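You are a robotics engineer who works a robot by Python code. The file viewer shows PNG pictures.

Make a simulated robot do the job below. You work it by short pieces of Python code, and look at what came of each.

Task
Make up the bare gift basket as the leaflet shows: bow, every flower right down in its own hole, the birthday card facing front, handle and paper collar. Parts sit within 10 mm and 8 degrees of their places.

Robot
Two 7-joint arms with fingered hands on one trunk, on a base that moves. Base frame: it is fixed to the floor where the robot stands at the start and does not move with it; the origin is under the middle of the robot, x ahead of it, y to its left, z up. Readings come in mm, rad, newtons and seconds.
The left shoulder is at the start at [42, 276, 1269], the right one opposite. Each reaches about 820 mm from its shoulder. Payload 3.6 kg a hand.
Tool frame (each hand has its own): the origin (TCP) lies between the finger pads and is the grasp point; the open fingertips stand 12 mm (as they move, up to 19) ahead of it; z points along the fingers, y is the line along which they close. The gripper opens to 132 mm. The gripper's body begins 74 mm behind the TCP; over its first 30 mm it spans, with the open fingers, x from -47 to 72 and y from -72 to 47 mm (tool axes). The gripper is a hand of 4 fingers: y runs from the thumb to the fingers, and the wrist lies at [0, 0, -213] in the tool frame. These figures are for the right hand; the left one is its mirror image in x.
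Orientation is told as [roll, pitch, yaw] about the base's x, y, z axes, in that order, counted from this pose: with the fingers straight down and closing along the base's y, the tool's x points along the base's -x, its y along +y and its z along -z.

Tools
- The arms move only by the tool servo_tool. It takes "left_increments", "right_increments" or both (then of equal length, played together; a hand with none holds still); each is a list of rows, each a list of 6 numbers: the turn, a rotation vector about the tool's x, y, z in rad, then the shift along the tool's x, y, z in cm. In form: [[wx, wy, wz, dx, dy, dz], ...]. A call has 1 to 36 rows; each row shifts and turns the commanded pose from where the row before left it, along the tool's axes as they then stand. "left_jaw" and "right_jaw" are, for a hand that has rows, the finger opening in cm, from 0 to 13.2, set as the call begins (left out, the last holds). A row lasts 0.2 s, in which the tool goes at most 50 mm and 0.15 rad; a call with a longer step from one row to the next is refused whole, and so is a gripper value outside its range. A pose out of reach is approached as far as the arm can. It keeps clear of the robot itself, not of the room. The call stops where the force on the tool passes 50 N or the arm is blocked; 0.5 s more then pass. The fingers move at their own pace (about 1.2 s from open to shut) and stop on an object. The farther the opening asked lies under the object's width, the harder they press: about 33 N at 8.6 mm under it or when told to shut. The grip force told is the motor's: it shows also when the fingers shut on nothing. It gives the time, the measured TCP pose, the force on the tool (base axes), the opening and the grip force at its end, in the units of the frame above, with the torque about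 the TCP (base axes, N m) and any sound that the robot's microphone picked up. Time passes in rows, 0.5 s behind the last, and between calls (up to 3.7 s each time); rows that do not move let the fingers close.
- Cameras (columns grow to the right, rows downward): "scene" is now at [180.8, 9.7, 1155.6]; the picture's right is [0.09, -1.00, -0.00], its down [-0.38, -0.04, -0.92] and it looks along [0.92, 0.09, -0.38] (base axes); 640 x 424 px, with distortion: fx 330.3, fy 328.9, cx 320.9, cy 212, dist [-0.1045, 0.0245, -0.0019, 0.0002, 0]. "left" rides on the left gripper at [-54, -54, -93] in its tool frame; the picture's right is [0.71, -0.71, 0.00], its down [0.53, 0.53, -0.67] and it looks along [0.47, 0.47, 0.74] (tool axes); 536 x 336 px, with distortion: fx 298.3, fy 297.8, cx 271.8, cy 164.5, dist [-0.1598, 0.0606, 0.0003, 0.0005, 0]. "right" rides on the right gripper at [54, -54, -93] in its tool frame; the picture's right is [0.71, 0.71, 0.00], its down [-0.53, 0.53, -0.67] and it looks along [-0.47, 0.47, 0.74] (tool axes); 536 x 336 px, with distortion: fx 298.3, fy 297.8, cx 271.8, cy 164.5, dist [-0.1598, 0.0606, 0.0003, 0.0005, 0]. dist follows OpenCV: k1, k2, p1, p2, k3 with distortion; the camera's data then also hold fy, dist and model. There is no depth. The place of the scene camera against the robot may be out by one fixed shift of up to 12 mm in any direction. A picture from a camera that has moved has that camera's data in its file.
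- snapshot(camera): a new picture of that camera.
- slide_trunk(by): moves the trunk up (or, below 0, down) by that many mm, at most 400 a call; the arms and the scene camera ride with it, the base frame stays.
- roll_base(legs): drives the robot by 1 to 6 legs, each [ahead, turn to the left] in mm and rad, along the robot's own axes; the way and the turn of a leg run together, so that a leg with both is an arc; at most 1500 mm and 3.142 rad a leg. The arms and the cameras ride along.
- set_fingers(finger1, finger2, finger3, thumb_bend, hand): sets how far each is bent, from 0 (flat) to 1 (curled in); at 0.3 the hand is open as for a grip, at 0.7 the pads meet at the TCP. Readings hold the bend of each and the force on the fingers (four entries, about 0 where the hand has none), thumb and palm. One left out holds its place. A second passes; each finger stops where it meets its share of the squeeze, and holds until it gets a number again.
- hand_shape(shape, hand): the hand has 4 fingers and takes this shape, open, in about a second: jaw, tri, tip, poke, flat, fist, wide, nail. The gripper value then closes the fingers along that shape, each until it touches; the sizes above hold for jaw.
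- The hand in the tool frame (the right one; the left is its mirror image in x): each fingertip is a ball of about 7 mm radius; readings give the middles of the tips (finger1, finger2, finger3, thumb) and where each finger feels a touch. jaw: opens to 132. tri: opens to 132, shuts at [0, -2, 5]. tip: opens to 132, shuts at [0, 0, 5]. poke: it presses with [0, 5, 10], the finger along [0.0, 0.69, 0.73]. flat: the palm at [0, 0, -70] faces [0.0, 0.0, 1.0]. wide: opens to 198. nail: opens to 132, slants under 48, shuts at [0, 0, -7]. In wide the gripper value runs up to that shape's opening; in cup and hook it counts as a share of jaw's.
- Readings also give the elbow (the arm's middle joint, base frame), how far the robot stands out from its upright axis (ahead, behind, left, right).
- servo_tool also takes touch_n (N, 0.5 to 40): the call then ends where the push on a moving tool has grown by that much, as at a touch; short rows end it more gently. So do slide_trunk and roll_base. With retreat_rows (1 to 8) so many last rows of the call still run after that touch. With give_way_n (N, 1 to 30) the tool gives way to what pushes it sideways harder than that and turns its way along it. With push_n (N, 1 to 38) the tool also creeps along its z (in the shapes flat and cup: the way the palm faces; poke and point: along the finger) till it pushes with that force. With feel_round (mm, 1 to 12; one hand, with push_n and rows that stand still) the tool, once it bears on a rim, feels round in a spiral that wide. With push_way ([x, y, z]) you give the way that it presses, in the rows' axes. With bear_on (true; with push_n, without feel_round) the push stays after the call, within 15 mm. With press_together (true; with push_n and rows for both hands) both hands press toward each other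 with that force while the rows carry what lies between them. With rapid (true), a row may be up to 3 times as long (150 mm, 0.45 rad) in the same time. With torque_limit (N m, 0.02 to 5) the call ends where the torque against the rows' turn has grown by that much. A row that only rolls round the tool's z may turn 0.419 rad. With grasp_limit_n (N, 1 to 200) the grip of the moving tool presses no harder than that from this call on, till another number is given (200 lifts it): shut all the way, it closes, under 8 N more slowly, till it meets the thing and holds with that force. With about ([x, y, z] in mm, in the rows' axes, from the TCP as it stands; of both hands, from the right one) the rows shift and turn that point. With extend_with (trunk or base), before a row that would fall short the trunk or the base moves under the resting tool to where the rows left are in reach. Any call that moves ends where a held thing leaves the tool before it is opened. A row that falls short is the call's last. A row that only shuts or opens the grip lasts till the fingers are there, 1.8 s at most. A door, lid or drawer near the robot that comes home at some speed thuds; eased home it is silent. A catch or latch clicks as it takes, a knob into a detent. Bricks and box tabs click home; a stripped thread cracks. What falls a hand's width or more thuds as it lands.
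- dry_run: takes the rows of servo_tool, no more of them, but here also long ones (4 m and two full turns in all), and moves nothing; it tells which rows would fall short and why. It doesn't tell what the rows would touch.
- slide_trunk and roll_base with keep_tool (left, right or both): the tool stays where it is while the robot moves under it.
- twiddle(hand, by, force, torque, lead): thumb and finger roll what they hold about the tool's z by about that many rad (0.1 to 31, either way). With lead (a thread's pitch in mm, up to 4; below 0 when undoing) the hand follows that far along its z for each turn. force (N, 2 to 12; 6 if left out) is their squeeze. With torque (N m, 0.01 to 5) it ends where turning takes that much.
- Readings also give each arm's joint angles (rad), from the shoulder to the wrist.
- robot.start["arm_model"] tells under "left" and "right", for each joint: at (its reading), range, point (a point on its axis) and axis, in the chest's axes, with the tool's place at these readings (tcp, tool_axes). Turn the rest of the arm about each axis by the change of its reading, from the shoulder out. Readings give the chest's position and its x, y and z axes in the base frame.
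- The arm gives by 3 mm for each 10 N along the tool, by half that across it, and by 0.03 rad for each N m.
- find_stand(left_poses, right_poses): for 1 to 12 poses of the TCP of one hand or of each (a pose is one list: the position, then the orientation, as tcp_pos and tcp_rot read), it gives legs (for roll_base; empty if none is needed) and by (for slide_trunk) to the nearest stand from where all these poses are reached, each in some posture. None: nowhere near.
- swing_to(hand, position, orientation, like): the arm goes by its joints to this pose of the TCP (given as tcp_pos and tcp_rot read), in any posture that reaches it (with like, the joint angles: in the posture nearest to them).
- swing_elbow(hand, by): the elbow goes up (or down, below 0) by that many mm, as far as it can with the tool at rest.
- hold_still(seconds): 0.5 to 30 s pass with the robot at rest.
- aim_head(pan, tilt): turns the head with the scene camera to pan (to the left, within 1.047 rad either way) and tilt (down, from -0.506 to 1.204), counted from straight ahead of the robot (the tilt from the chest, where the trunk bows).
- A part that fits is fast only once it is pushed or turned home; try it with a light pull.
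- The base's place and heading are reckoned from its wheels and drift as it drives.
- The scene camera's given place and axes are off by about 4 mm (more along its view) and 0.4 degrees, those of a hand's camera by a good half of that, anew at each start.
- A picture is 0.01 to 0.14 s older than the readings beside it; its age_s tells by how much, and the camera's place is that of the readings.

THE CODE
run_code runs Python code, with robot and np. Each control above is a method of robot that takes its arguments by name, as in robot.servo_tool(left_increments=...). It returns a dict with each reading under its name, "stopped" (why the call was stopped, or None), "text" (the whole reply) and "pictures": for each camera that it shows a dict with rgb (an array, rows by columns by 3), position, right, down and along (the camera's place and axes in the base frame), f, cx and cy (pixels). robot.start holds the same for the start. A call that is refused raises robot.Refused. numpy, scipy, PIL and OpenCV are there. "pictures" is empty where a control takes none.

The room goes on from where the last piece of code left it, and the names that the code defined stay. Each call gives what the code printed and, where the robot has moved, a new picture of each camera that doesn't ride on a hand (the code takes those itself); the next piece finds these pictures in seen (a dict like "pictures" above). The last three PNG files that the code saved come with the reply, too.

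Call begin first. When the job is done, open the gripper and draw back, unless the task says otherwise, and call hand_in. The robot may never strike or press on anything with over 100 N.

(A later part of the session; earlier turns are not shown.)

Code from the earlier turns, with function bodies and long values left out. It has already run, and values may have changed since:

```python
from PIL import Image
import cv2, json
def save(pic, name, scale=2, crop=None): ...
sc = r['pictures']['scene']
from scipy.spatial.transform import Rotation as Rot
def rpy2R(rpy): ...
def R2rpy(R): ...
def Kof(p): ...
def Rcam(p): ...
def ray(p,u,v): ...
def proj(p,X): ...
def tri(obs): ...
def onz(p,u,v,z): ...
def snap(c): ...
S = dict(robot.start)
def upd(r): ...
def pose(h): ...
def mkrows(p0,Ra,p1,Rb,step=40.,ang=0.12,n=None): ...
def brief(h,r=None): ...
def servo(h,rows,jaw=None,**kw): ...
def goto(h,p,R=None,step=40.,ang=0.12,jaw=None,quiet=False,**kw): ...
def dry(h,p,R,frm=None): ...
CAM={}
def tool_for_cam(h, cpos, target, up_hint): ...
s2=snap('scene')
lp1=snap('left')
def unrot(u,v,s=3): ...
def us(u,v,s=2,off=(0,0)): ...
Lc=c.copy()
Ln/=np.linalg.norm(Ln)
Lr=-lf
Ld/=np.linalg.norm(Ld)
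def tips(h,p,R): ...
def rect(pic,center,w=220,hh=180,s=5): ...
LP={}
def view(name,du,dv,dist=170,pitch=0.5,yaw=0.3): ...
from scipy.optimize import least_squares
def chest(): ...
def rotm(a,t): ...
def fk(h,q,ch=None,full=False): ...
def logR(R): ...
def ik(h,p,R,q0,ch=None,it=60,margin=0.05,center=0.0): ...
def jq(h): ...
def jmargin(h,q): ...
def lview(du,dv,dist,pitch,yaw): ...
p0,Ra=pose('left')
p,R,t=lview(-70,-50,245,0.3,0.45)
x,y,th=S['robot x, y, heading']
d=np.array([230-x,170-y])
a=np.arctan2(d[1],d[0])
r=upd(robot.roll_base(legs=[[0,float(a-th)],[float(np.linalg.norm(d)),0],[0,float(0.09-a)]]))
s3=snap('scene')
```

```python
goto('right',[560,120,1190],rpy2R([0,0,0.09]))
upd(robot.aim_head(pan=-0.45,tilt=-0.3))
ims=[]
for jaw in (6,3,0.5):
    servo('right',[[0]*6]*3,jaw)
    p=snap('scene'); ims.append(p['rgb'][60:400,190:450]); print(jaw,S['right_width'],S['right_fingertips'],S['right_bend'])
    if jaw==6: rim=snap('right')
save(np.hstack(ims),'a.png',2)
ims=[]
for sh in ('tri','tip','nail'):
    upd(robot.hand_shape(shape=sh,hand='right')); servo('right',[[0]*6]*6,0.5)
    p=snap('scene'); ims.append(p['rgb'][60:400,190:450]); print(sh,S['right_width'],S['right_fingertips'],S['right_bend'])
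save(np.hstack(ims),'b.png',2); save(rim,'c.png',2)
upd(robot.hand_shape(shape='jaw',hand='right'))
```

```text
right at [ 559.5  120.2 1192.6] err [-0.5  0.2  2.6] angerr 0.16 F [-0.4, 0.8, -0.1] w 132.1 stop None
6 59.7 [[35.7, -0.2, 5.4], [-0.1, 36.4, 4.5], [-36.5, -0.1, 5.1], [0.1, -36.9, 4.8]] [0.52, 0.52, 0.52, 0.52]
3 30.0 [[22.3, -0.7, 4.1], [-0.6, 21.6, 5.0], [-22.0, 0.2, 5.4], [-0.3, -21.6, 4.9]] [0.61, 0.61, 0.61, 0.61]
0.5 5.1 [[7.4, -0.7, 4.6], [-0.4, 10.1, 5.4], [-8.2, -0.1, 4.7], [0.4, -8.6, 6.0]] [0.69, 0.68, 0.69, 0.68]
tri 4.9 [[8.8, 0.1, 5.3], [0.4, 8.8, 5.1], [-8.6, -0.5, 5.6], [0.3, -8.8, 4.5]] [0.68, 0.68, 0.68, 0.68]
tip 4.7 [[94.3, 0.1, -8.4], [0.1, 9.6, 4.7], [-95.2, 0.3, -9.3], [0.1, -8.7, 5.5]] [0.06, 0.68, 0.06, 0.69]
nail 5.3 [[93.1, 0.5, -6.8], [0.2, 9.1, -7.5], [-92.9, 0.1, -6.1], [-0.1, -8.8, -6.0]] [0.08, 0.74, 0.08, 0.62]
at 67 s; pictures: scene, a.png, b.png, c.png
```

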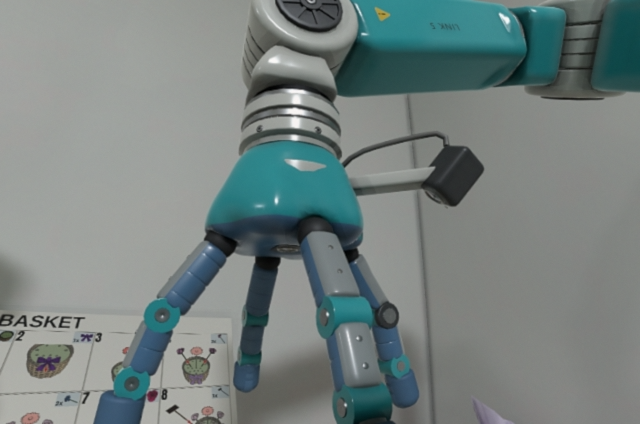

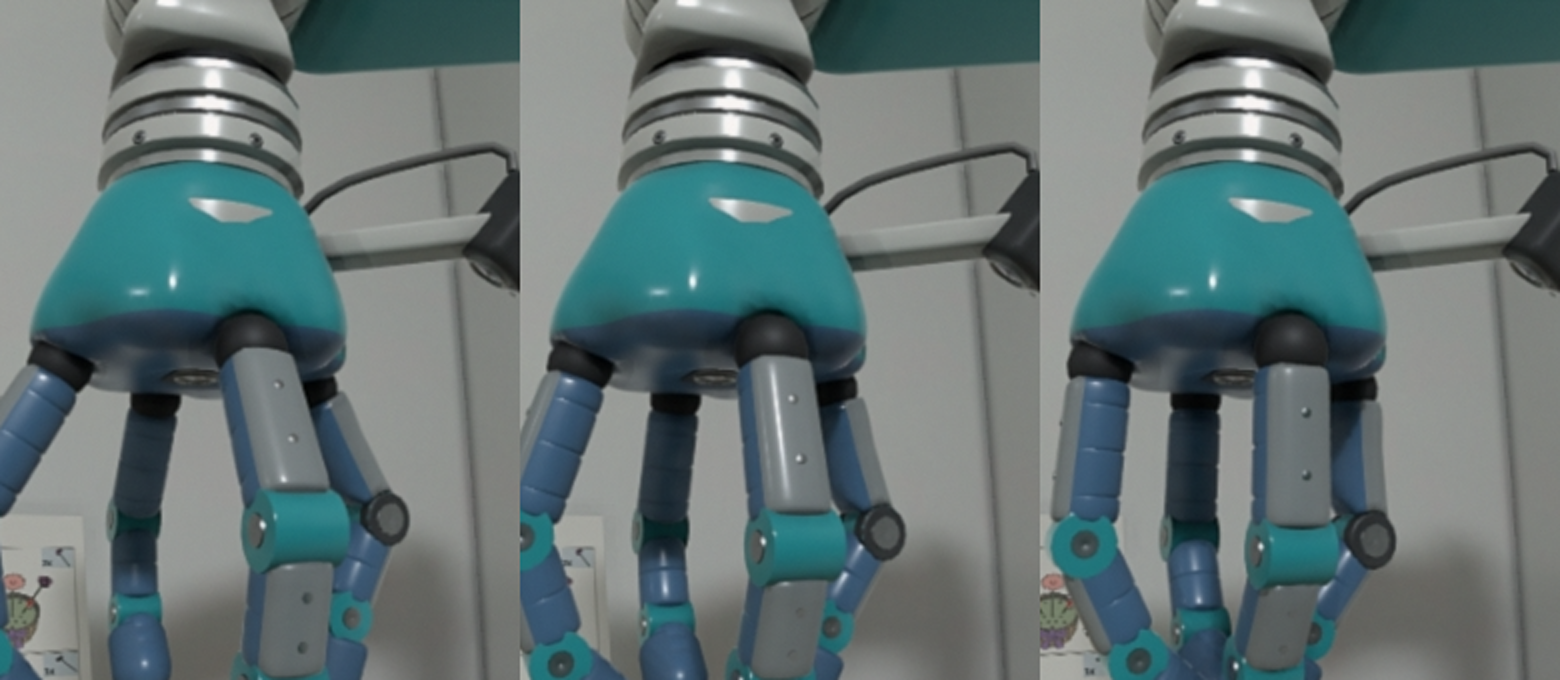

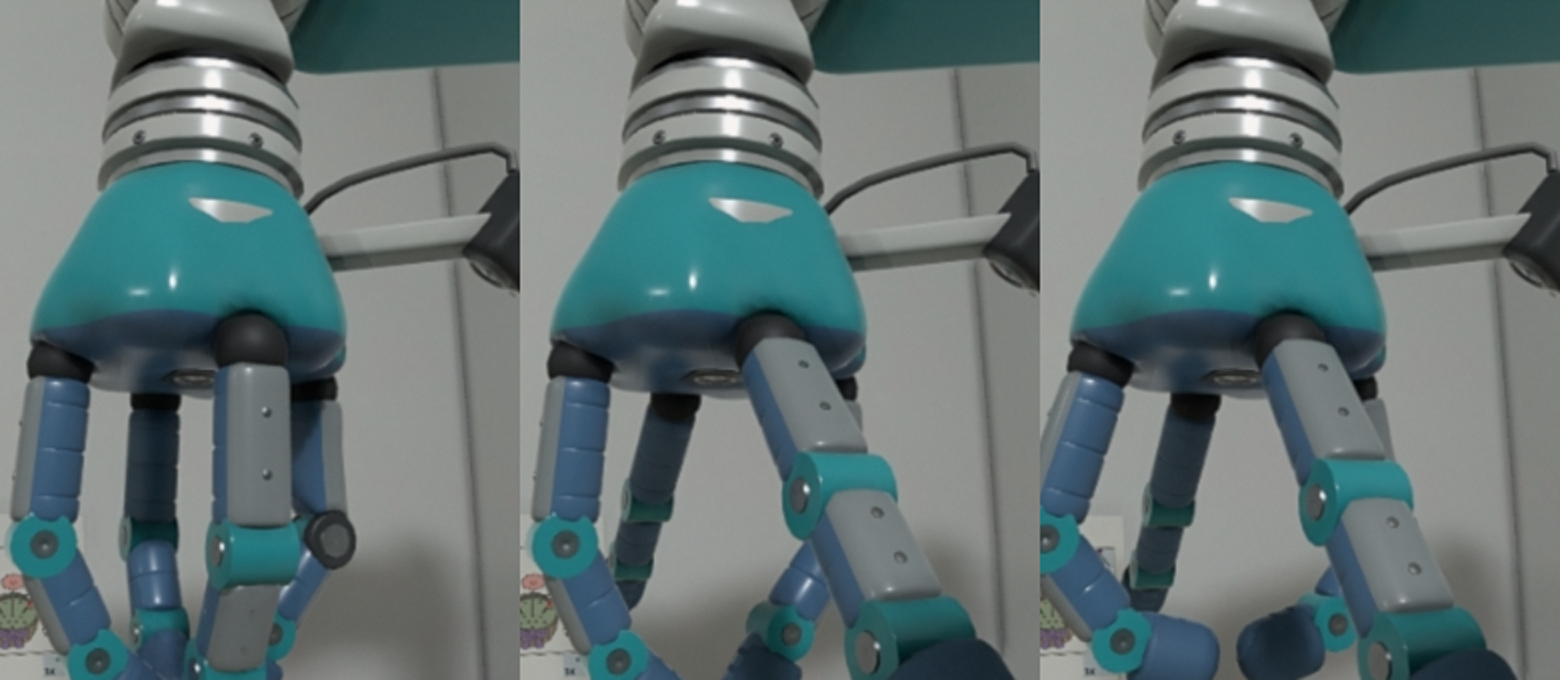

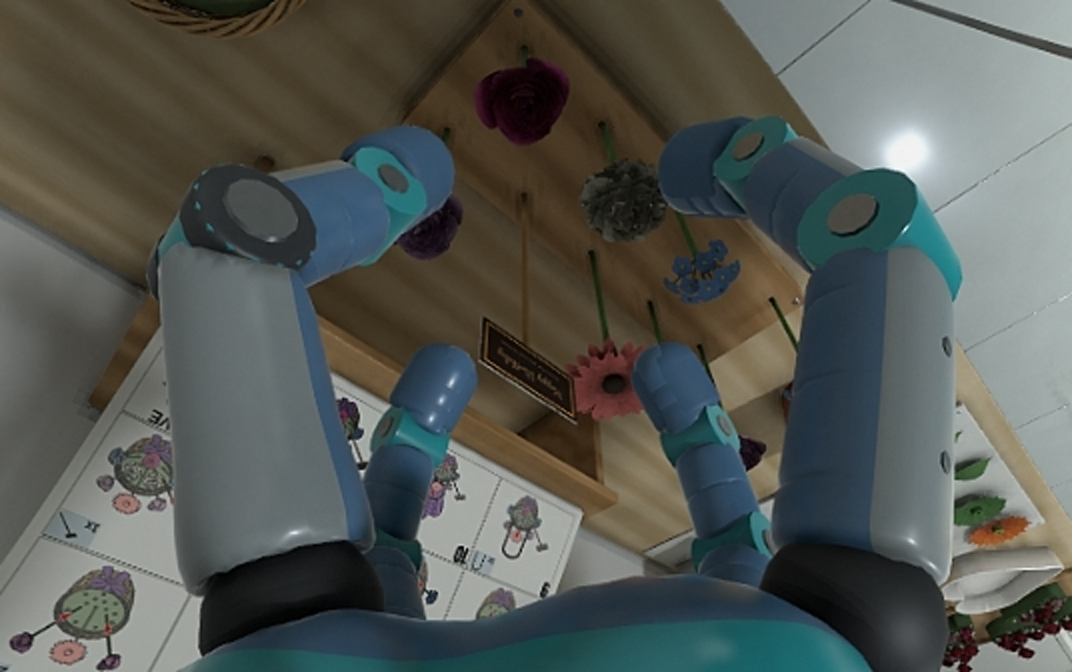

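```python
upd(robot.aim_head(pan=-0.75,tilt=0.6))
Bc=np.array([665,-55,865.])
print(onz(s3,780/2,470/2,860), tri([(s3,780/2,470/2),(sc,330+257/4,110+604/4)]))
def dirv(az,el): return np.array([np.cos(el)*np.cos(az),np.cos(el)*np.sin(az),np.sin(el)])
def look(h,tgt,az,pitch,dist,roll=0):
    a=dirv(az,-pitch); d=dirv(az,np.pi/2-pitch)
    d=Rot.from_rotvec(a*roll).apply(d)
    return tool_for_cam(h,np.array(tgt)-dist*a,tgt,d)
q=jq('right')
for az,pitch in [(0.9,0.85),(0.9,1.15),(1.6,0.9),(2.4,1.0),(3.3,1.0),(4.3,1.0),(5.3,0.9),(6.3,0.85)]:
    p,R=look('right',Bc,az,pitch,230); qq,e1,e2=ik('right',p,R,q); q=qq
    print(az,pitch,p.round(),tips('right',p,R)[:,2].min().round(),qq,round(e1,1),round(e2,3))
```

```text
[676.429 -73.357 860.   ] (array([672.024, -69.843, 864.23 ]), [0.1, 0.1])
0.9 0.85 [ 618. -116.  944.] 938.0 [ 1.671  1.283 -2.137  2.118 -1.635  0.869  2.632] 0.0 0.0
0.9 1.15 [634. -95. 963.] 943.0 [ 1.737  1.016 -2.109  1.896 -1.347  1.158  2.568] 0.0 0.0
1.6 0.9 [ 668. -128.  948.] 939.0 [ 1.658  1.217 -2.092  1.929 -1.533  0.93   1.794] 0.0 0.0
2.4 1.0 [713. -98. 954.] 941.0 [ 1.681  1.091 -2.067  1.851 -1.625  0.936  1.122] 0.0 0.0
3.3 1.0 [729. -44. 954.] 941.0 [ 1.669  1.025 -2.024  1.815 -1.597  0.826  0.254] 0.0 0.0
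4.3 1.0 [690.   5. 954.] 941.0 [ 1.652  1.005 -1.975  1.883 -1.497  0.78  -0.734] 0.0 0.0
5.3 0.9 [624.   5. 948.] 939.0 [ 1.667  0.983 -1.99   2.043 -1.547  0.879 -1.555] 0.0 0.0
6.3 0.85 [588. -57. 944.] 938.0 [ 1.681  1.15  -2.1    2.224 -1.721  0.88  -2.491] 0.0 0.0
at 68 s; pictures: scene
```

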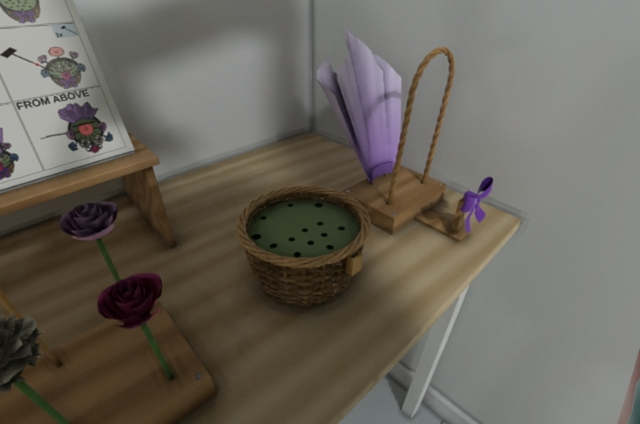

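```python
A=lambda u,v: us(u,v,4,(330,110))
B=lambda u,v: us(u,v,2)
for nm,a,b in [('handleL foot',(673,684),(955,440)),('handleR foot',(902,678),(1033,404)),('handle top',(975,140),(1125,127)),('collar peak',(718,45),(910,70)),('collar L',(538,190),(840,160)),('collar R',(940,250),(1014,180)),('knot',(1003,765),(1155,457)),('bowplate FL',(888,930),(1102,540)),('clip',(308,730),(882,553))]:
    print(nm,tri([(sc,*A(*a)),(s3,*B(*b))]))
```

```text
handleL foot (array([ 692.636, -264.294,  818.788]), [0.5, 0.5])
handleR foot (array([ 706.947, -379.506,  816.509]), [1.0, 1.0])
handle top (array([ 678.965, -321.85 , 1068.995]), [1.2, 1.2])
collar peak (array([ 869.715, -304.847, 1080.296]), [0.5, 0.5])
collar L (array([ 833.392, -213.027, 1014.687]), [4.0, 4.0])
collar R (array([ 822.837, -414.696,  990.486]), [0.0, 0.0])
knot (array([ 574.193, -329.87 ,  863.999]), [0.9, 0.9])
bowplate FL (array([ 570.411, -308.355,  790.647]), [1.4, 1.4])
clip (array([580.487, -77.9  , 867.555]), [0.6, 0.6])
at 68 s; pictures: none, as the robot has not moved
```

```python
Bc=np.array([672,-70,863.])
BV=[]
def snapp(h):
    pic=snap(h); pic=dict(pic)
    if h!='scene': pic['tcp']=pose(h); pic['hand']=h
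    return pic
def refresh(): upd(robot.hold_still(seconds=0.5))
p,R=look('right',Bc,0.9,0.9,235)
goto('right',[620,-100,1150],R)
for az,pitch in [(0.9,0.9),(0.9,1.25),(1.7,0.9),(2.5,1.1),(3.3,0.9),(4.2,1.1),(5.1,0.9),(6.2,0.95)]:
    p,R=look('right',Bc,az,pitch,235)
    goto('right',p,R,step=25); refresh(); BV.append(snapp('right')); print(S['right_elbow'],S['stands out'])
def mosaic(pics,cols,crop=None,s=1,name='a.png'):
    ims=[np.asarray(p['rgb'] if isinstance(p,dict) else p) for p in pics]
    if crop: ims=[im[crop[1]:crop[3],crop[0]:crop[2]] for im in ims]
    while len(ims)%cols: ims.append(np.zeros_like(ims[0]))
    save(np.vstack([np.hstack(ims[i:i+cols]) for i in range(0,len(ims),cols)]),name,s)
mosaic(BV[:4],2,(130,40,410,290),2.5,'a.png'); mosaic(BV[4:],2,(130,40,410,290),2.5,'b.png')
```

```text
right at [ 618.3 -100.4 1149.5] err [-1.7 -0.4 -0.5] angerr 0.39 F [0.4, -0.6, -0.3] w 131.2 stop None
right at [ 626.3 -131.2  948.7] err [ 0.9 -0.9 -0.8] angerr 0.1 F [-0.1, -0.8, -0.1] w 131.2 stop None
[506.2, -309.7, 1338.2] [553.0, 250.0, 512.0, 596.0]
right at [ 648.5 -103.2  971.8] err [1.8 0.3 1.4] angerr 0.21 F [-0.3, -0.9, -0.1] w 131.2 stop None
[564.2, -230.0, 1339.8] [553.0, 250.0, 512.0, 519.0]
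right at [ 682.7 -145.7  947.8] err [-0.1 -0.2 -1.7] angerr 0.34 F [0.1, 0.0, -0.4] w 131.2 stop None
[516.8, -300.9, 1330.5] [553.0, 250.0, 511.0, 587.0]
right at [ 720.1 -104.2  964. ] err [ 1.4 -0.5  1.1] angerr 0.41 F [-0.1, 0.1, -0.2] w 131.2 stop None
[541.6, -269.4, 1342.3] [553.0, 250.0, 512.0, 556.0]
right at [745.5 -56.1 949.3] err [-1.6  0.9 -0.2] angerr 0.6 F [0.9, -0.3, 0.0] w 131.2 stop None
[565.5, -238.9, 1314.7] [593.0, 250.0, 512.0, 531.0]
right at [700.3 -20.5 962.9] err [ 0.9 -1.1  0. ] angerr 0.13 F [0.1, -0.5, 0.1] w 131.2 stop None
[540.0, -275.2, 1322.4] [553.0, 250.0, 512.0, 565.0]
right at [644.3  -0.8 949.4] err [ 2.  -1.  -0.1] angerr 0.29 F [0.7, 0.1, 0.2] w 131.2 stop None
[564.9, -235.5, 1322.0] [553.0, 250.0, 511.0, 524.0]
right at [598.7 -65.3 953.4] err [-1.6 -0.3  0.2] angerr 0.46 F [-0.1, 0.7, -0.3] w 131.2 stop None
[529.4, -289.6, 1331.9] [553.0, 250.0, 512.0, 572.0]
at 90 s; pictures: scene, a.png, b.png
```

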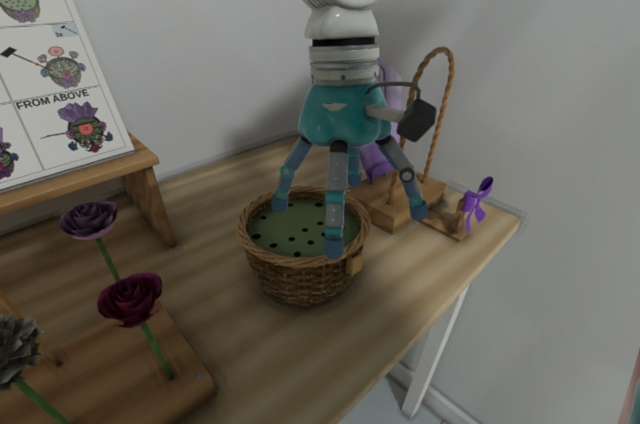

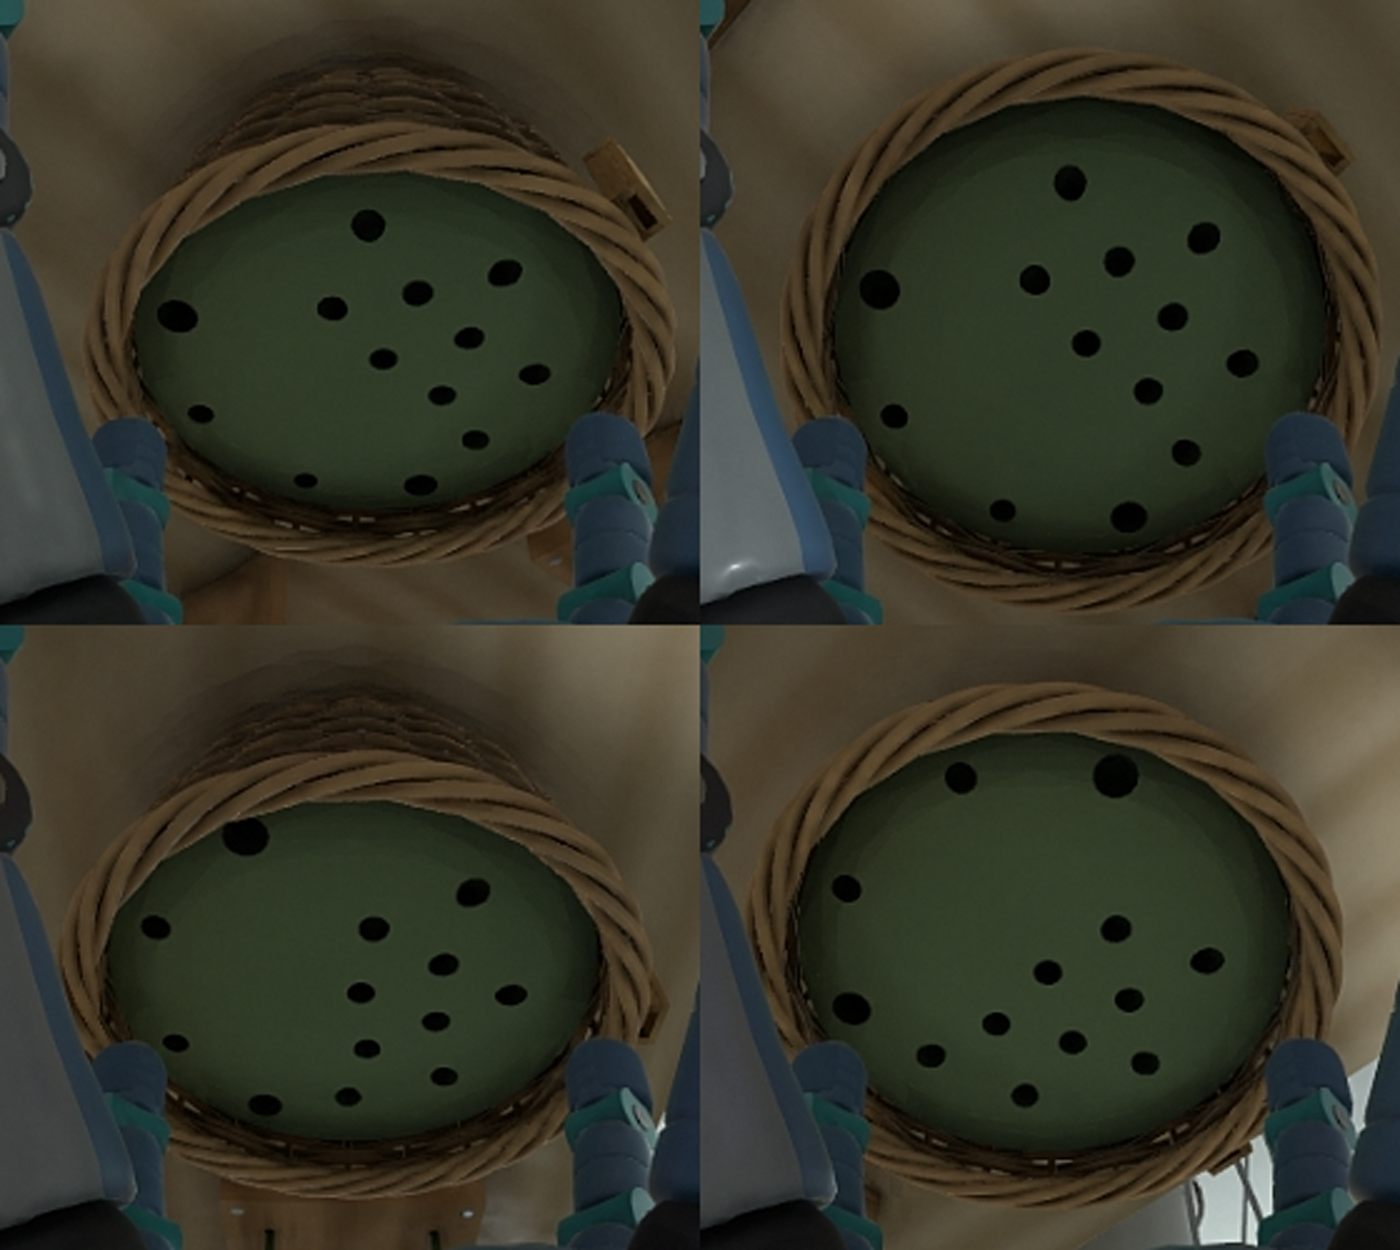

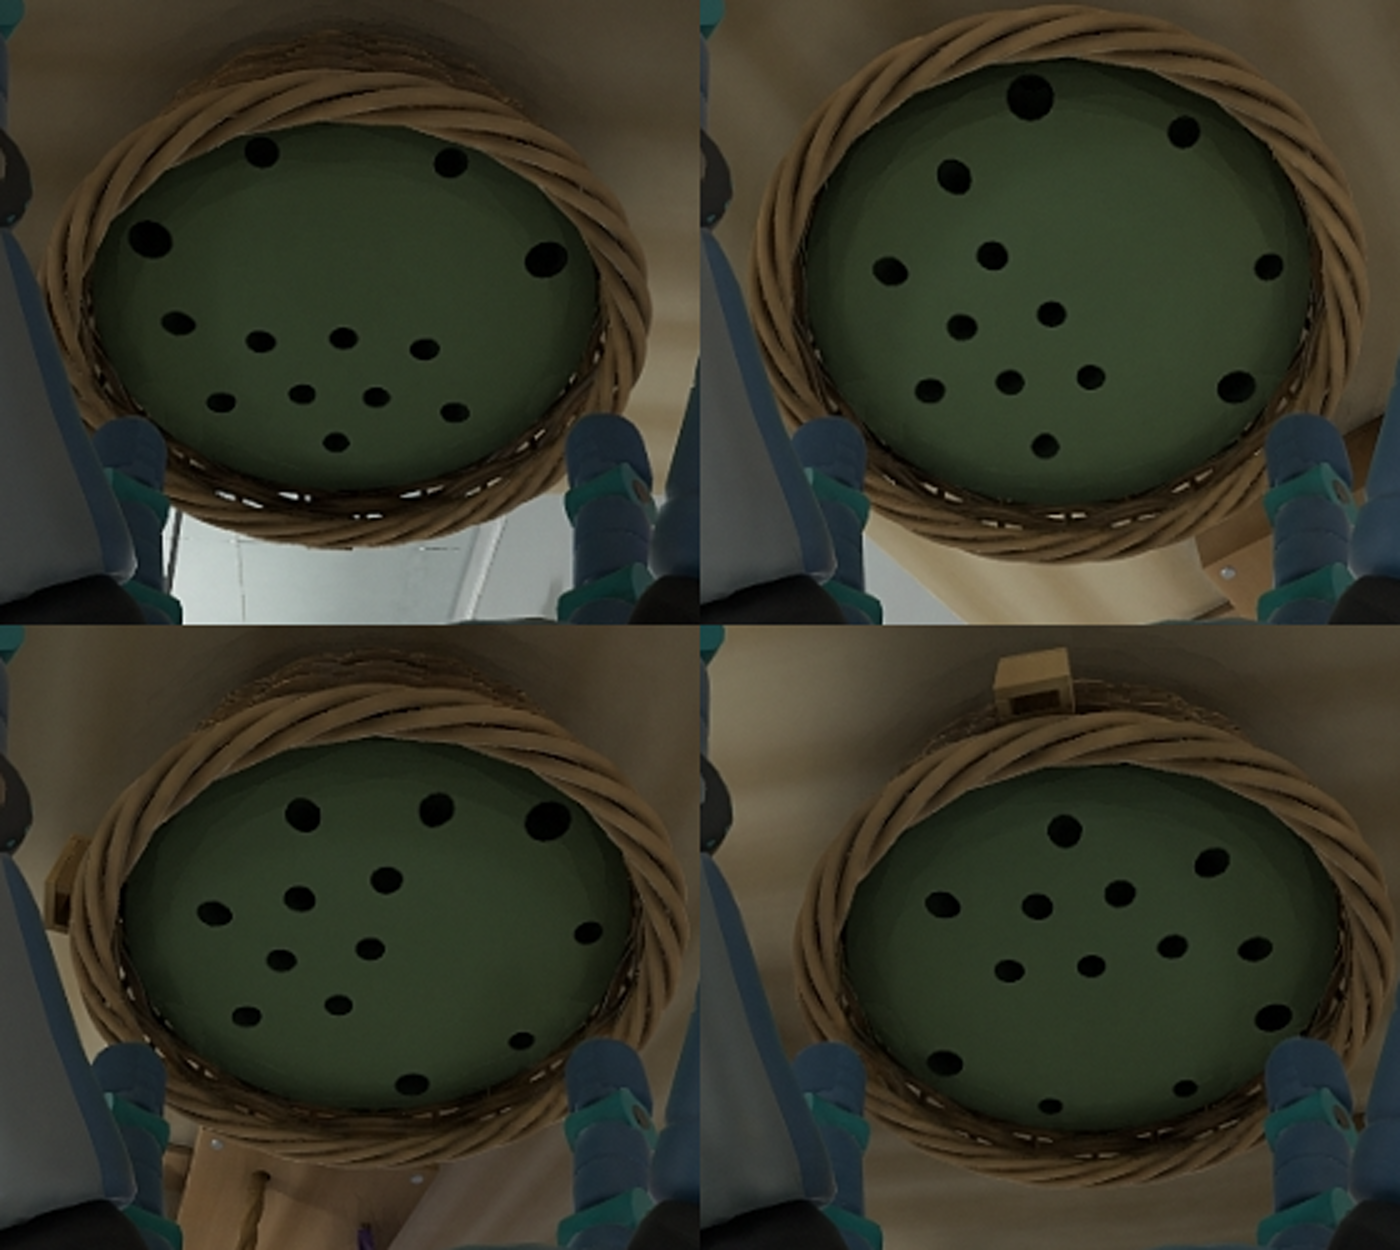

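```python
from scipy import ndimage as ndi
names=['M','BL','BR','CL','CR','K','PL','G','PR','HL','HR','OL','OR']
px=[(1065,831),(1212,862),(942,904),(1120,893),(1037,906),(1255,948),(1172,946),(1091,966),(1009,970),(1274,1017),(944,1063),(1185,1088),(1050,1106)]
H0={n:onz(BV[7],*us(u-700,v-625,2.5,(130,40)),863) for n,(u,v) in zip(names,px)}
def blob(pic,uv,rad=12):
    g=np.asarray(pic['rgb'])[...,1].astype(float); u,v=int(round(uv[0])),int(round(uv[1]))
    if u<20 or v<20 or u>g.shape[1]-21 or v>g.shape[0]-21: return None
    W=g[v-20:v+21,u-20:u+21]; yy,xx=np.mgrid[-20:21,-20:21]
    Ws=ndi.gaussian_filter(W,1.0); near=(xx**2+yy**2)<=rad**2*0.5
    i=np.unravel_index(np.argmin(np.where(near,Ws,999)),W.shape); lo=Ws[i]
    hi=np.percentile(W[(xx**2+yy**2)<18**2],65)
    if hi-lo<12: return None
    lab,_=ndi.label(Ws<(lo+hi)/2); m=lab==lab[i]
    if m.sum()<10 or m[0].any() or m[-1].any() or m[:,0].any() or m[:,-1].any(): return None
    ring=ndi.binary_dilation(m,iterations=4)&~ndi.binary_dilation(m,iterations=2)
    rgb=np.asarray(pic['rgb'])[v-20:v+21,u-20:u+21].astype(float)
    green=((rgb[...,1]>rgb[...,0]*1.03)&(rgb[...,1]>rgb[...,2]*1.1))[ring].mean()
    if green<0.85: return None
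    hi=np.median(W[ring]); lo=np.median(W[ndi.binary_erosion(m)]) if ndi.binary_erosion(m).any() else lo
    w=np.clip((hi-W)/(hi-lo)*1.4-0.2,0,1)*ndi.binary_dilation(m,iterations=2)
    cx,cy=(w*xx).sum()/w.sum(),(w*yy).sum()/w.sum()
    C=np.array([[(w*(xx-cx)**2).sum(),(w*(xx-cx)*(yy-cy)).sum()],[(w*(xx-cx)*(yy-cy)).sum(),(w*(yy-cy)**2).sum()]])/w.sum()
    return np.array([u+cx,v+cy]),C,w.sum()
def detect(pics,H):
    obs=[]
    for i,pic in enumerate(pics):
        for n in H:
            b=blob(pic,proj(pic,H[n])[0])
            if b is not None: obs.append((i,n,b[0],b[1]))
    return obs
obs=detect(BV,H0); print(len(obs))
H1={}
for n in names:
    X,e=tri([(BV[i],*uv) for i,m,uv,_ in obs if m==n]); H1[n]=X; print(n,X,e)
for pic in BV:
    p,R=pic['tcp']; print(R.T@(pic['position']-p), logR(CAM['right'][1].T@R.T@Rcam(pic)))
```

```text
38
M [634.384 -63.237 858.606] [10.7, 6.6, 8.9, 8.9, 7.0, 2.9]
BL [645.14  -21.347 861.782] [9.1, 7.5, 12.6, 3.2]
BR [ 646.627 -101.731  878.256] [0.3, 0.3]
CL [657.746 -47.242 858.646] [10.9, 11.0, 8.6, 9.3, 5.8, 3.4]
CR [661.44  -75.072 859.878] [4.5, 9.5, 9.9, 1.2]
K [668.659 -12.589 879.369] [0.6, 1.2, 0.8]
PL [665.586 -37.362 879.295] [0.6, 1.3, 0.9]
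G [670.886 -61.546 879.257] [0.5, 1.2, 0.9]
PR [671.717 -85.502 878.148] [0.0, 0.0]
HL [697.218  -4.073 878.549] [0.8, 0.8]
HR [-336.952  192.983 1920.   ] [0.0]
Traceback (most recent call last):
  File "code22", line 35, in <module>
    X,e=tri([(BV[i],*uv) for i,m,uv,_ in obs if m==n]); H1[n]=X; print(n,X,e)
        ~~~^^^^^^^^^^^^^^^^^^^^^^^^^^^^^^^^^^^^^^^^^^^
  File "code2", line 24, in tri
    X=np.linalg.solve(A,b); return X,[round(float(np.linalg.norm(M@(X-o))),1) for o,M in rs]
numpy.linalg.LinAlgError: Singular matrix
at 90 s; pictures: none, as the robot has not moved
```

```python
H0={n:onz(BV[7],*us(u-700,v-625,2.5,(130,40)),879) for n,(u,v) in zip(names,px)}
obs=detect(BV,H0); print(len(obs))
H1={}
for n in names:
    X,e=tri([(BV[i],*uv) for i,m,uv,_ in obs if m==n]); H1[n]=X; print(n,X,e)
for pic in BV:
    p,R=pic['tcp']; print(R.T@(pic['position']-p), logR(CAM['right'][1].T@R.T@Rcam(pic)))
```

```text
96
M [625.307 -67.488 878.571] [1.7, 1.1, 2.7, 2.2, 1.5, 3.6, 1.8, 2.2]
BL [638.069 -27.999 878.539] [1.8, 1.0, 2.5, 2.2, 1.5, 3.6, 1.9, 2.2]
BR [ 645.86  -103.52   878.567] [1.6, 1.4, 2.8, 2.2, 1.5, 3.8, 1.7, 2.0]
CL [646.207 -53.494 878.552] [1.7, 1.1, 2.7, 2.4, 1.5, 3.8, 1.9, 2.1]
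CR [648.666 -76.906 878.589] [1.7, 1.2, 2.8, 2.3, 1.6, 3.8, 1.8, 2.2]
K [669.167 -13.573 878.54 ] [1.6, 1.0, 2.6, 2.3, 1.6, 3.9, 2.0, 2.0]
PL [666.103 -38.483 878.55 ] [1.6, 1.1, 2.7, 2.3, 1.6, 3.8, 1.9, 2.1]
G [671.444 -62.733 878.573] [1.6, 1.1, 2.8, 2.4, 1.6, 3.9, 1.8, 2.0]
PR [671.171 -87.541 878.582] [1.5, 1.3, 2.9, 2.4, 1.6, 3.9, 1.8, 2.1]
HL [697.085  -4.761 878.106] [0.2, 1.9, 1.9, 2.1, 2.1, 1.7]
HR [ 710.017 -113.588  878.614] [1.4, 2.2, 1.1, 3.0, 1.2]
OL [728.381 -32.771 878.509] [0.7, 2.5, 2.4, 4.3, 1.8, 1.8]
OR [733.102 -80.044 878.811] [1.2, 1.1, 2.6, 2.5, 4.3, 1.5, 1.7]
[ 52.39  -55.037 -95.111] [-0. -0. -0.]
[ 53.211 -54.093 -92.058] [ 0.002 -0.001  0.003]
[ 54.849 -53.058 -94.188] [ 0.001  0.    -0.   ]
[ 53.37  -51.486 -93.856] [ 0.    -0.003 -0.001]
[ 53.054 -54.751 -93.29 ] [0.002 0.002 0.002]
[ 55.794 -52.11  -94.755] [0.    0.    0.002]
[ 54.381 -55.092 -93.167] [-0.001 -0.001  0.003]
[ 53.36  -54.416 -93.356] [-0.     0.002 -0.   ]
at 90 s; pictures: none, as the robot has not moved
```

```python
def adj(pic,c):
    # c: rotvec(3), shift(3) in camera axes
    Rc=Rcam(pic); Rn=Rc@Rot.from_rotvec(c[:3]).as_matrix(); o=dict(pic)
    o['position']=np.array(pic['position'])+Rc@c[3:]; o['right'],o['down'],o['along']=Rn.T; return o
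def fromtcp(pic):
    p,R=pic['tcp']; o=dict(pic); t,Rc=CAM[pic['hand']]; o['position']=p+R@t; o['right'],o['down'],o['along']=(R@Rc).T; return o
def BA(pics,obs,H):
    def f(x):
        P=[adj(p,x[:6]) for p in pics]; X=dict(zip(names,x[6:].reshape(-1,3)))
        return np.concatenate([proj(P[i],X[n])[0]-uv for i,n,uv,_ in obs]+[x[:3]/0.005*0.5,x[3:6]/3*0.5])
    s=least_squares(f,np.r_[np.zeros(6),np.array([H[n] for n in names]).ravel()],x_scale=np.r_[[0.01]*3,[1]*(3+39)])
    r=s.fun[:-6].reshape(-1,2); print('rms',np.sqrt((r**2).mean()),s.x[:6])
    print([np.round(r[[o[0]==i for o in obs]].mean(0),1).tolist() for i in range(len(pics))])
    return s.x[:6],dict(zip(names,s.x[6:].reshape(-1,3)))
c1,H2=BA(BV,obs,H1); print(H2['G'])
c2,H3=BA([fromtcp(p) for p in BV],obs,H1); print(H3['G'])
```

```text
rms 0.9368715950624935 [  0.005   0.001  -0.005  -2.54    1.388 -22.563]
[[0.8, -1.4], [0.7, 0.7], [-1.1, -0.3], [-0.5, -0.9], [1.0, 0.9], [-1.8, -0.2], [1.0, 1.1], [-0.1, 0.1]]
[671.718 -62.056 880.202]
rms 0.5637081937769537 [-0.003 -0.003  0.006 -2.185 -0.764 -5.739]
[[-1.0, 0.1], [-0.1, -0.6], [0.3, 0.2], [-0.2, 1.2], [-0.3, 0.0], [1.1, 0.1], [0.1, -0.6], [-0.1, -0.4]]
[671.746 -62.211 878.645]
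at 90 s; pictures: none, as the robot has not moved
```

```python
def ell(pics,obs,z):
    out={}
    for i,n,uv,C in obs:
        p=pics[i]; X=onz(p,*uv,z); J=np.array([(onz(p,uv[0]+1,uv[1],z)-X)[:2],(onz(p,uv[0],uv[1]+1,z)-X)[:2]]).T
        out.setdefault(n,[]).append(J@(C-np.eye(2)*0.15)@J.T)
    for n in names:
        if n not in out: continue
        C=np.mean(out[n],0); w,V=np.linalg.eigh(C); a,b=2*np.sqrt(w[::-1])
        rat=[np.sqrt(np.linalg.eigvalsh(c)[0]/np.linalg.eigvalsh(c)[1]) for c in out[n]]
        print(n,'diam',round(2*a,1),round(2*b,1),'tilt',round(np.degrees(np.arccos(b/a)),1),'az',round(np.degrees(np.arctan2(V[1,1],V[0,1]))%180,1),np.round(rat,2))
PB=[adj(fromtcp(p),c2) for p in BV]
ell(PB,obs,878.6)
v=H3['HL']-H3['HR']; print(np.degrees(np.arctan2(-v[0],v[1])),np.linalg.norm(v))
v=H3['BL']-H3['BR']; th=np.arctan2(-v[0],v[1]); print(np.degrees(th))
Rb=Rot.from_euler('z',th).as_matrix()
for n in names: print(n,Rb.T@(H3[n]-H3['G']))
```

```text
M diam 10.1 9.0 tilt 27.8 az 5.0 [0.89 0.9  0.85 0.89 0.89 0.89 0.86 0.9 ]
BL diam 10.2 9.0 tilt 28.1 az 131.7 [0.88 0.9  0.89 0.88 0.87 0.88 0.88 0.88]
BR diam 10.3 9.0 tilt 29.1 az 58.4 [0.87 0.89 0.89 0.86 0.87 0.86 0.88 0.87]
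CL diam 9.2 8.8 tilt 16.6 az 159.7 [0.94 0.96 0.95 0.96 0.95 0.97 0.95 0.96]
CR diam 9.2 8.8 tilt 16.3 az 31.8 [0.96 0.97 0.94 0.96 0.96 0.97 0.95 0.96]
K diam 10.4 9.1 tilt 29.2 az 90.1 [0.87 0.87 0.88 0.89 0.88 0.87 0.87 0.87]
PL diam 9.1 8.8 tilt 13.4 az 103.7 [0.95 0.99 0.98 0.97 0.95 0.98 0.99 0.97]
G diam 8.6 8.6 tilt 5.6 az 176.3 [1.   1.   1.   0.99 0.99 0.98 0.99 0.99]
PR diam 9.1 8.8 tilt 14.4 az 87.2 [0.97 0.97 0.98 0.96 0.94 0.95 0.98 0.96]
HL diam 12.9 12.2 tilt 18.1 az 75.5 [0.96 0.83 0.96 0.99 0.97 0.97]
HR diam 13.2 12.3 tilt 20.8 az 128.4 [0.97 0.95 0.93 0.95 0.88]
OL diam 9.2 8.6 tilt 21.0 az 22.0 [0.88 0.95 0.98 0.96 0.92 0.85]
OR diam 9.0 8.7 tilt 14.5 az 165.2 [0.97 0.97 0.99 0.9  0.95 0.97 0.91]
5.23644564525148 111.36469810079427
5.370698609190691
M [-47.479   0.036   0.102]
BL [-30.341  38.85    0.239]
BR [-30.341 -38.836  -0.093]
CL [-24.728  12.078   0.086]
CR [-24.684 -12.016   0.014]
K [ 2.794 50.237  0.216]
PL [-2.912 25.244  0.107]
G [0. 0. 0.]
PR [ -2.871 -25.245  -0.085]
HL [33.008 55.609  0.227]
HR [ 32.747 -55.756   0.098]
OL [61.305 24.387  0.021]
OR [ 61.294 -24.379  -0.241]
at 90 s; pictures: none, as the robot has not moved
```

```python
def planept(pic,uv,c,n):
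    o,d=ray(pic,*uv); return o+d*((c-o)@n)/(d@n)
pic=LP['c2'][0]
_,_,t=lview(125,65,215,0.38,0.42); cen=t-15*Lr-5*Ld
def r2uv(pic,cen,w,hh,s,u,v): return proj(pic,cen+(u/s-w/2)*Lr+(v/s-hh/2)*Ld)[0]
cs=[r2uv(pic,cen,220,110,7,*a) for a in [(668,84),(1427,82),(1423,743),(708,742)]]
def f(x):
    n=dirv(np.pi+x[0],x[1]); P=[planept(pic,uv,Lc,n) for uv in cs]
    return [np.linalg.norm(P[1]-P[0])-np.linalg.norm(P[2]-P[3]),np.linalg.norm(P[3]-P[0])-np.linalg.norm(P[2]-P[1]),np.linalg.norm(P[2]-P[0])-np.linalg.norm(P[3]-P[1])]
s=least_squares(f,[0.09,0.6]); print(s.x,s.fun)
sift=cv2.SIFT_create(contrastThreshold=0.02)
def match(a,b):
    ka,da=sift.detectAndCompute(cv2.resize(cv2.cvtColor(np.asarray(a['rgb']),cv2.COLOR_RGB2GRAY),None,fx=2,fy=2),None)
    kb,db=sift.detectAndCompute(cv2.resize(cv2.cvtColor(np.asarray(b['rgb']),cv2.COLOR_RGB2GRAY),None,fx=2,fy=2),None)
    m=cv2.BFMatcher().knnMatch(da,db,k=2)
    return [(us(*ka[x.queryIdx].pt),us(*kb[x.trainIdx].pt)) for x,y in m if x.distance<0.7*y.distance]
PP=[]
for a,b in [(lp1,LP['2']),(lp1,LP['c2'][0]),(lp1,LP['4']),(lp1,LP['c']),(LP['b'],LP['c2'][0])]:
    for ua,ub in match(a,b):
        if np.hypot(ua[0]-ub[0],ua[1]-ub[1])<5: continue
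        X,e=tri([(a,*ua),(b,*ub)])
        if e[0]<2.5 and abs((X-Lc)@Ln)<40: PP.append(X)
PP=np.array(PP); c=PP.mean(0); n=np.linalg.svd(PP-c)[2][2]; n*=-np.sign(n[0]); print(len(PP),c,n,np.std((PP-c)@n),np.arcsin(n[2]),np.arctan2(-n[1],-n[0]))
```

```text
[ 816.  130. 1034.] cam [ 720.   75. 1082.] 43.0 [[803.0, 65.0, 1006.0], [883.0, 109.0, 1051.0], [833.0, 198.0, 1051.0], [752.0, 153.0, 1007.0]] (array([ 1.747, -0.326, -1.624,  0.223, -1.638,  1.329, -2.57 ]), np.float64(18.136683893486687), np.float64(0.0068963852861835895))
[0.078 0.531] [ 0.263  0.119 -0.35 ]
1253 [ 899.23   239.976 1043.1  ] [-0.856 -0.078  0.51 ] 6.256510824335272 0.535616755196017 0.09070446045890951
at 90 s; pictures: none, as the robot has not moved
```

```python
Lc=c.copy(); Ln=dirv(np.pi+0.087,0.533); Lr=-dirv(0.087+np.pi/2,0); Ld=np.cross(-Ln,Lr)
P=[planept(pic,uv,Lc,Ln) for uv in cs]; print(P, np.linalg.norm(P[1]-P[0]), np.linalg.norm(P[3]-P[0]))
pw,ph=np.linalg.norm(P[1]-P[0]), np.linalg.norm(P[3]-P[0]); C12=np.mean(P,0)
def panel(pic,row,col,s=11):
    cen=C12+(col-3)*pw*Lr+(row-2)*ph*Ld
    im=rect(pic,cen,110,100,s).astype(float); im=np.clip(im/np.percentile(im,90)*230,0,255).astype(np.uint8); return im
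Image.fromarray(panel(LP['c2'][0],2,3)).save('a.png')
Image.fromarray(panel(LP['b'],1,3)).save('b.png')
Image.fromarray(np.hstack([panel(LP['4'],0,3,8),panel(LP['2'],1,1,8)])).save('c.png')
```

```text
[array([ 903.947,  194.034, 1044.297]), array([ 912.751,   94.906, 1044.564]), array([868.628,  91.323, 969.529]), array([859.989, 190.127, 969.493])] 99.51917923769372 86.85115760667652
at 90 s; pictures: a.png, b.png, c.png
```

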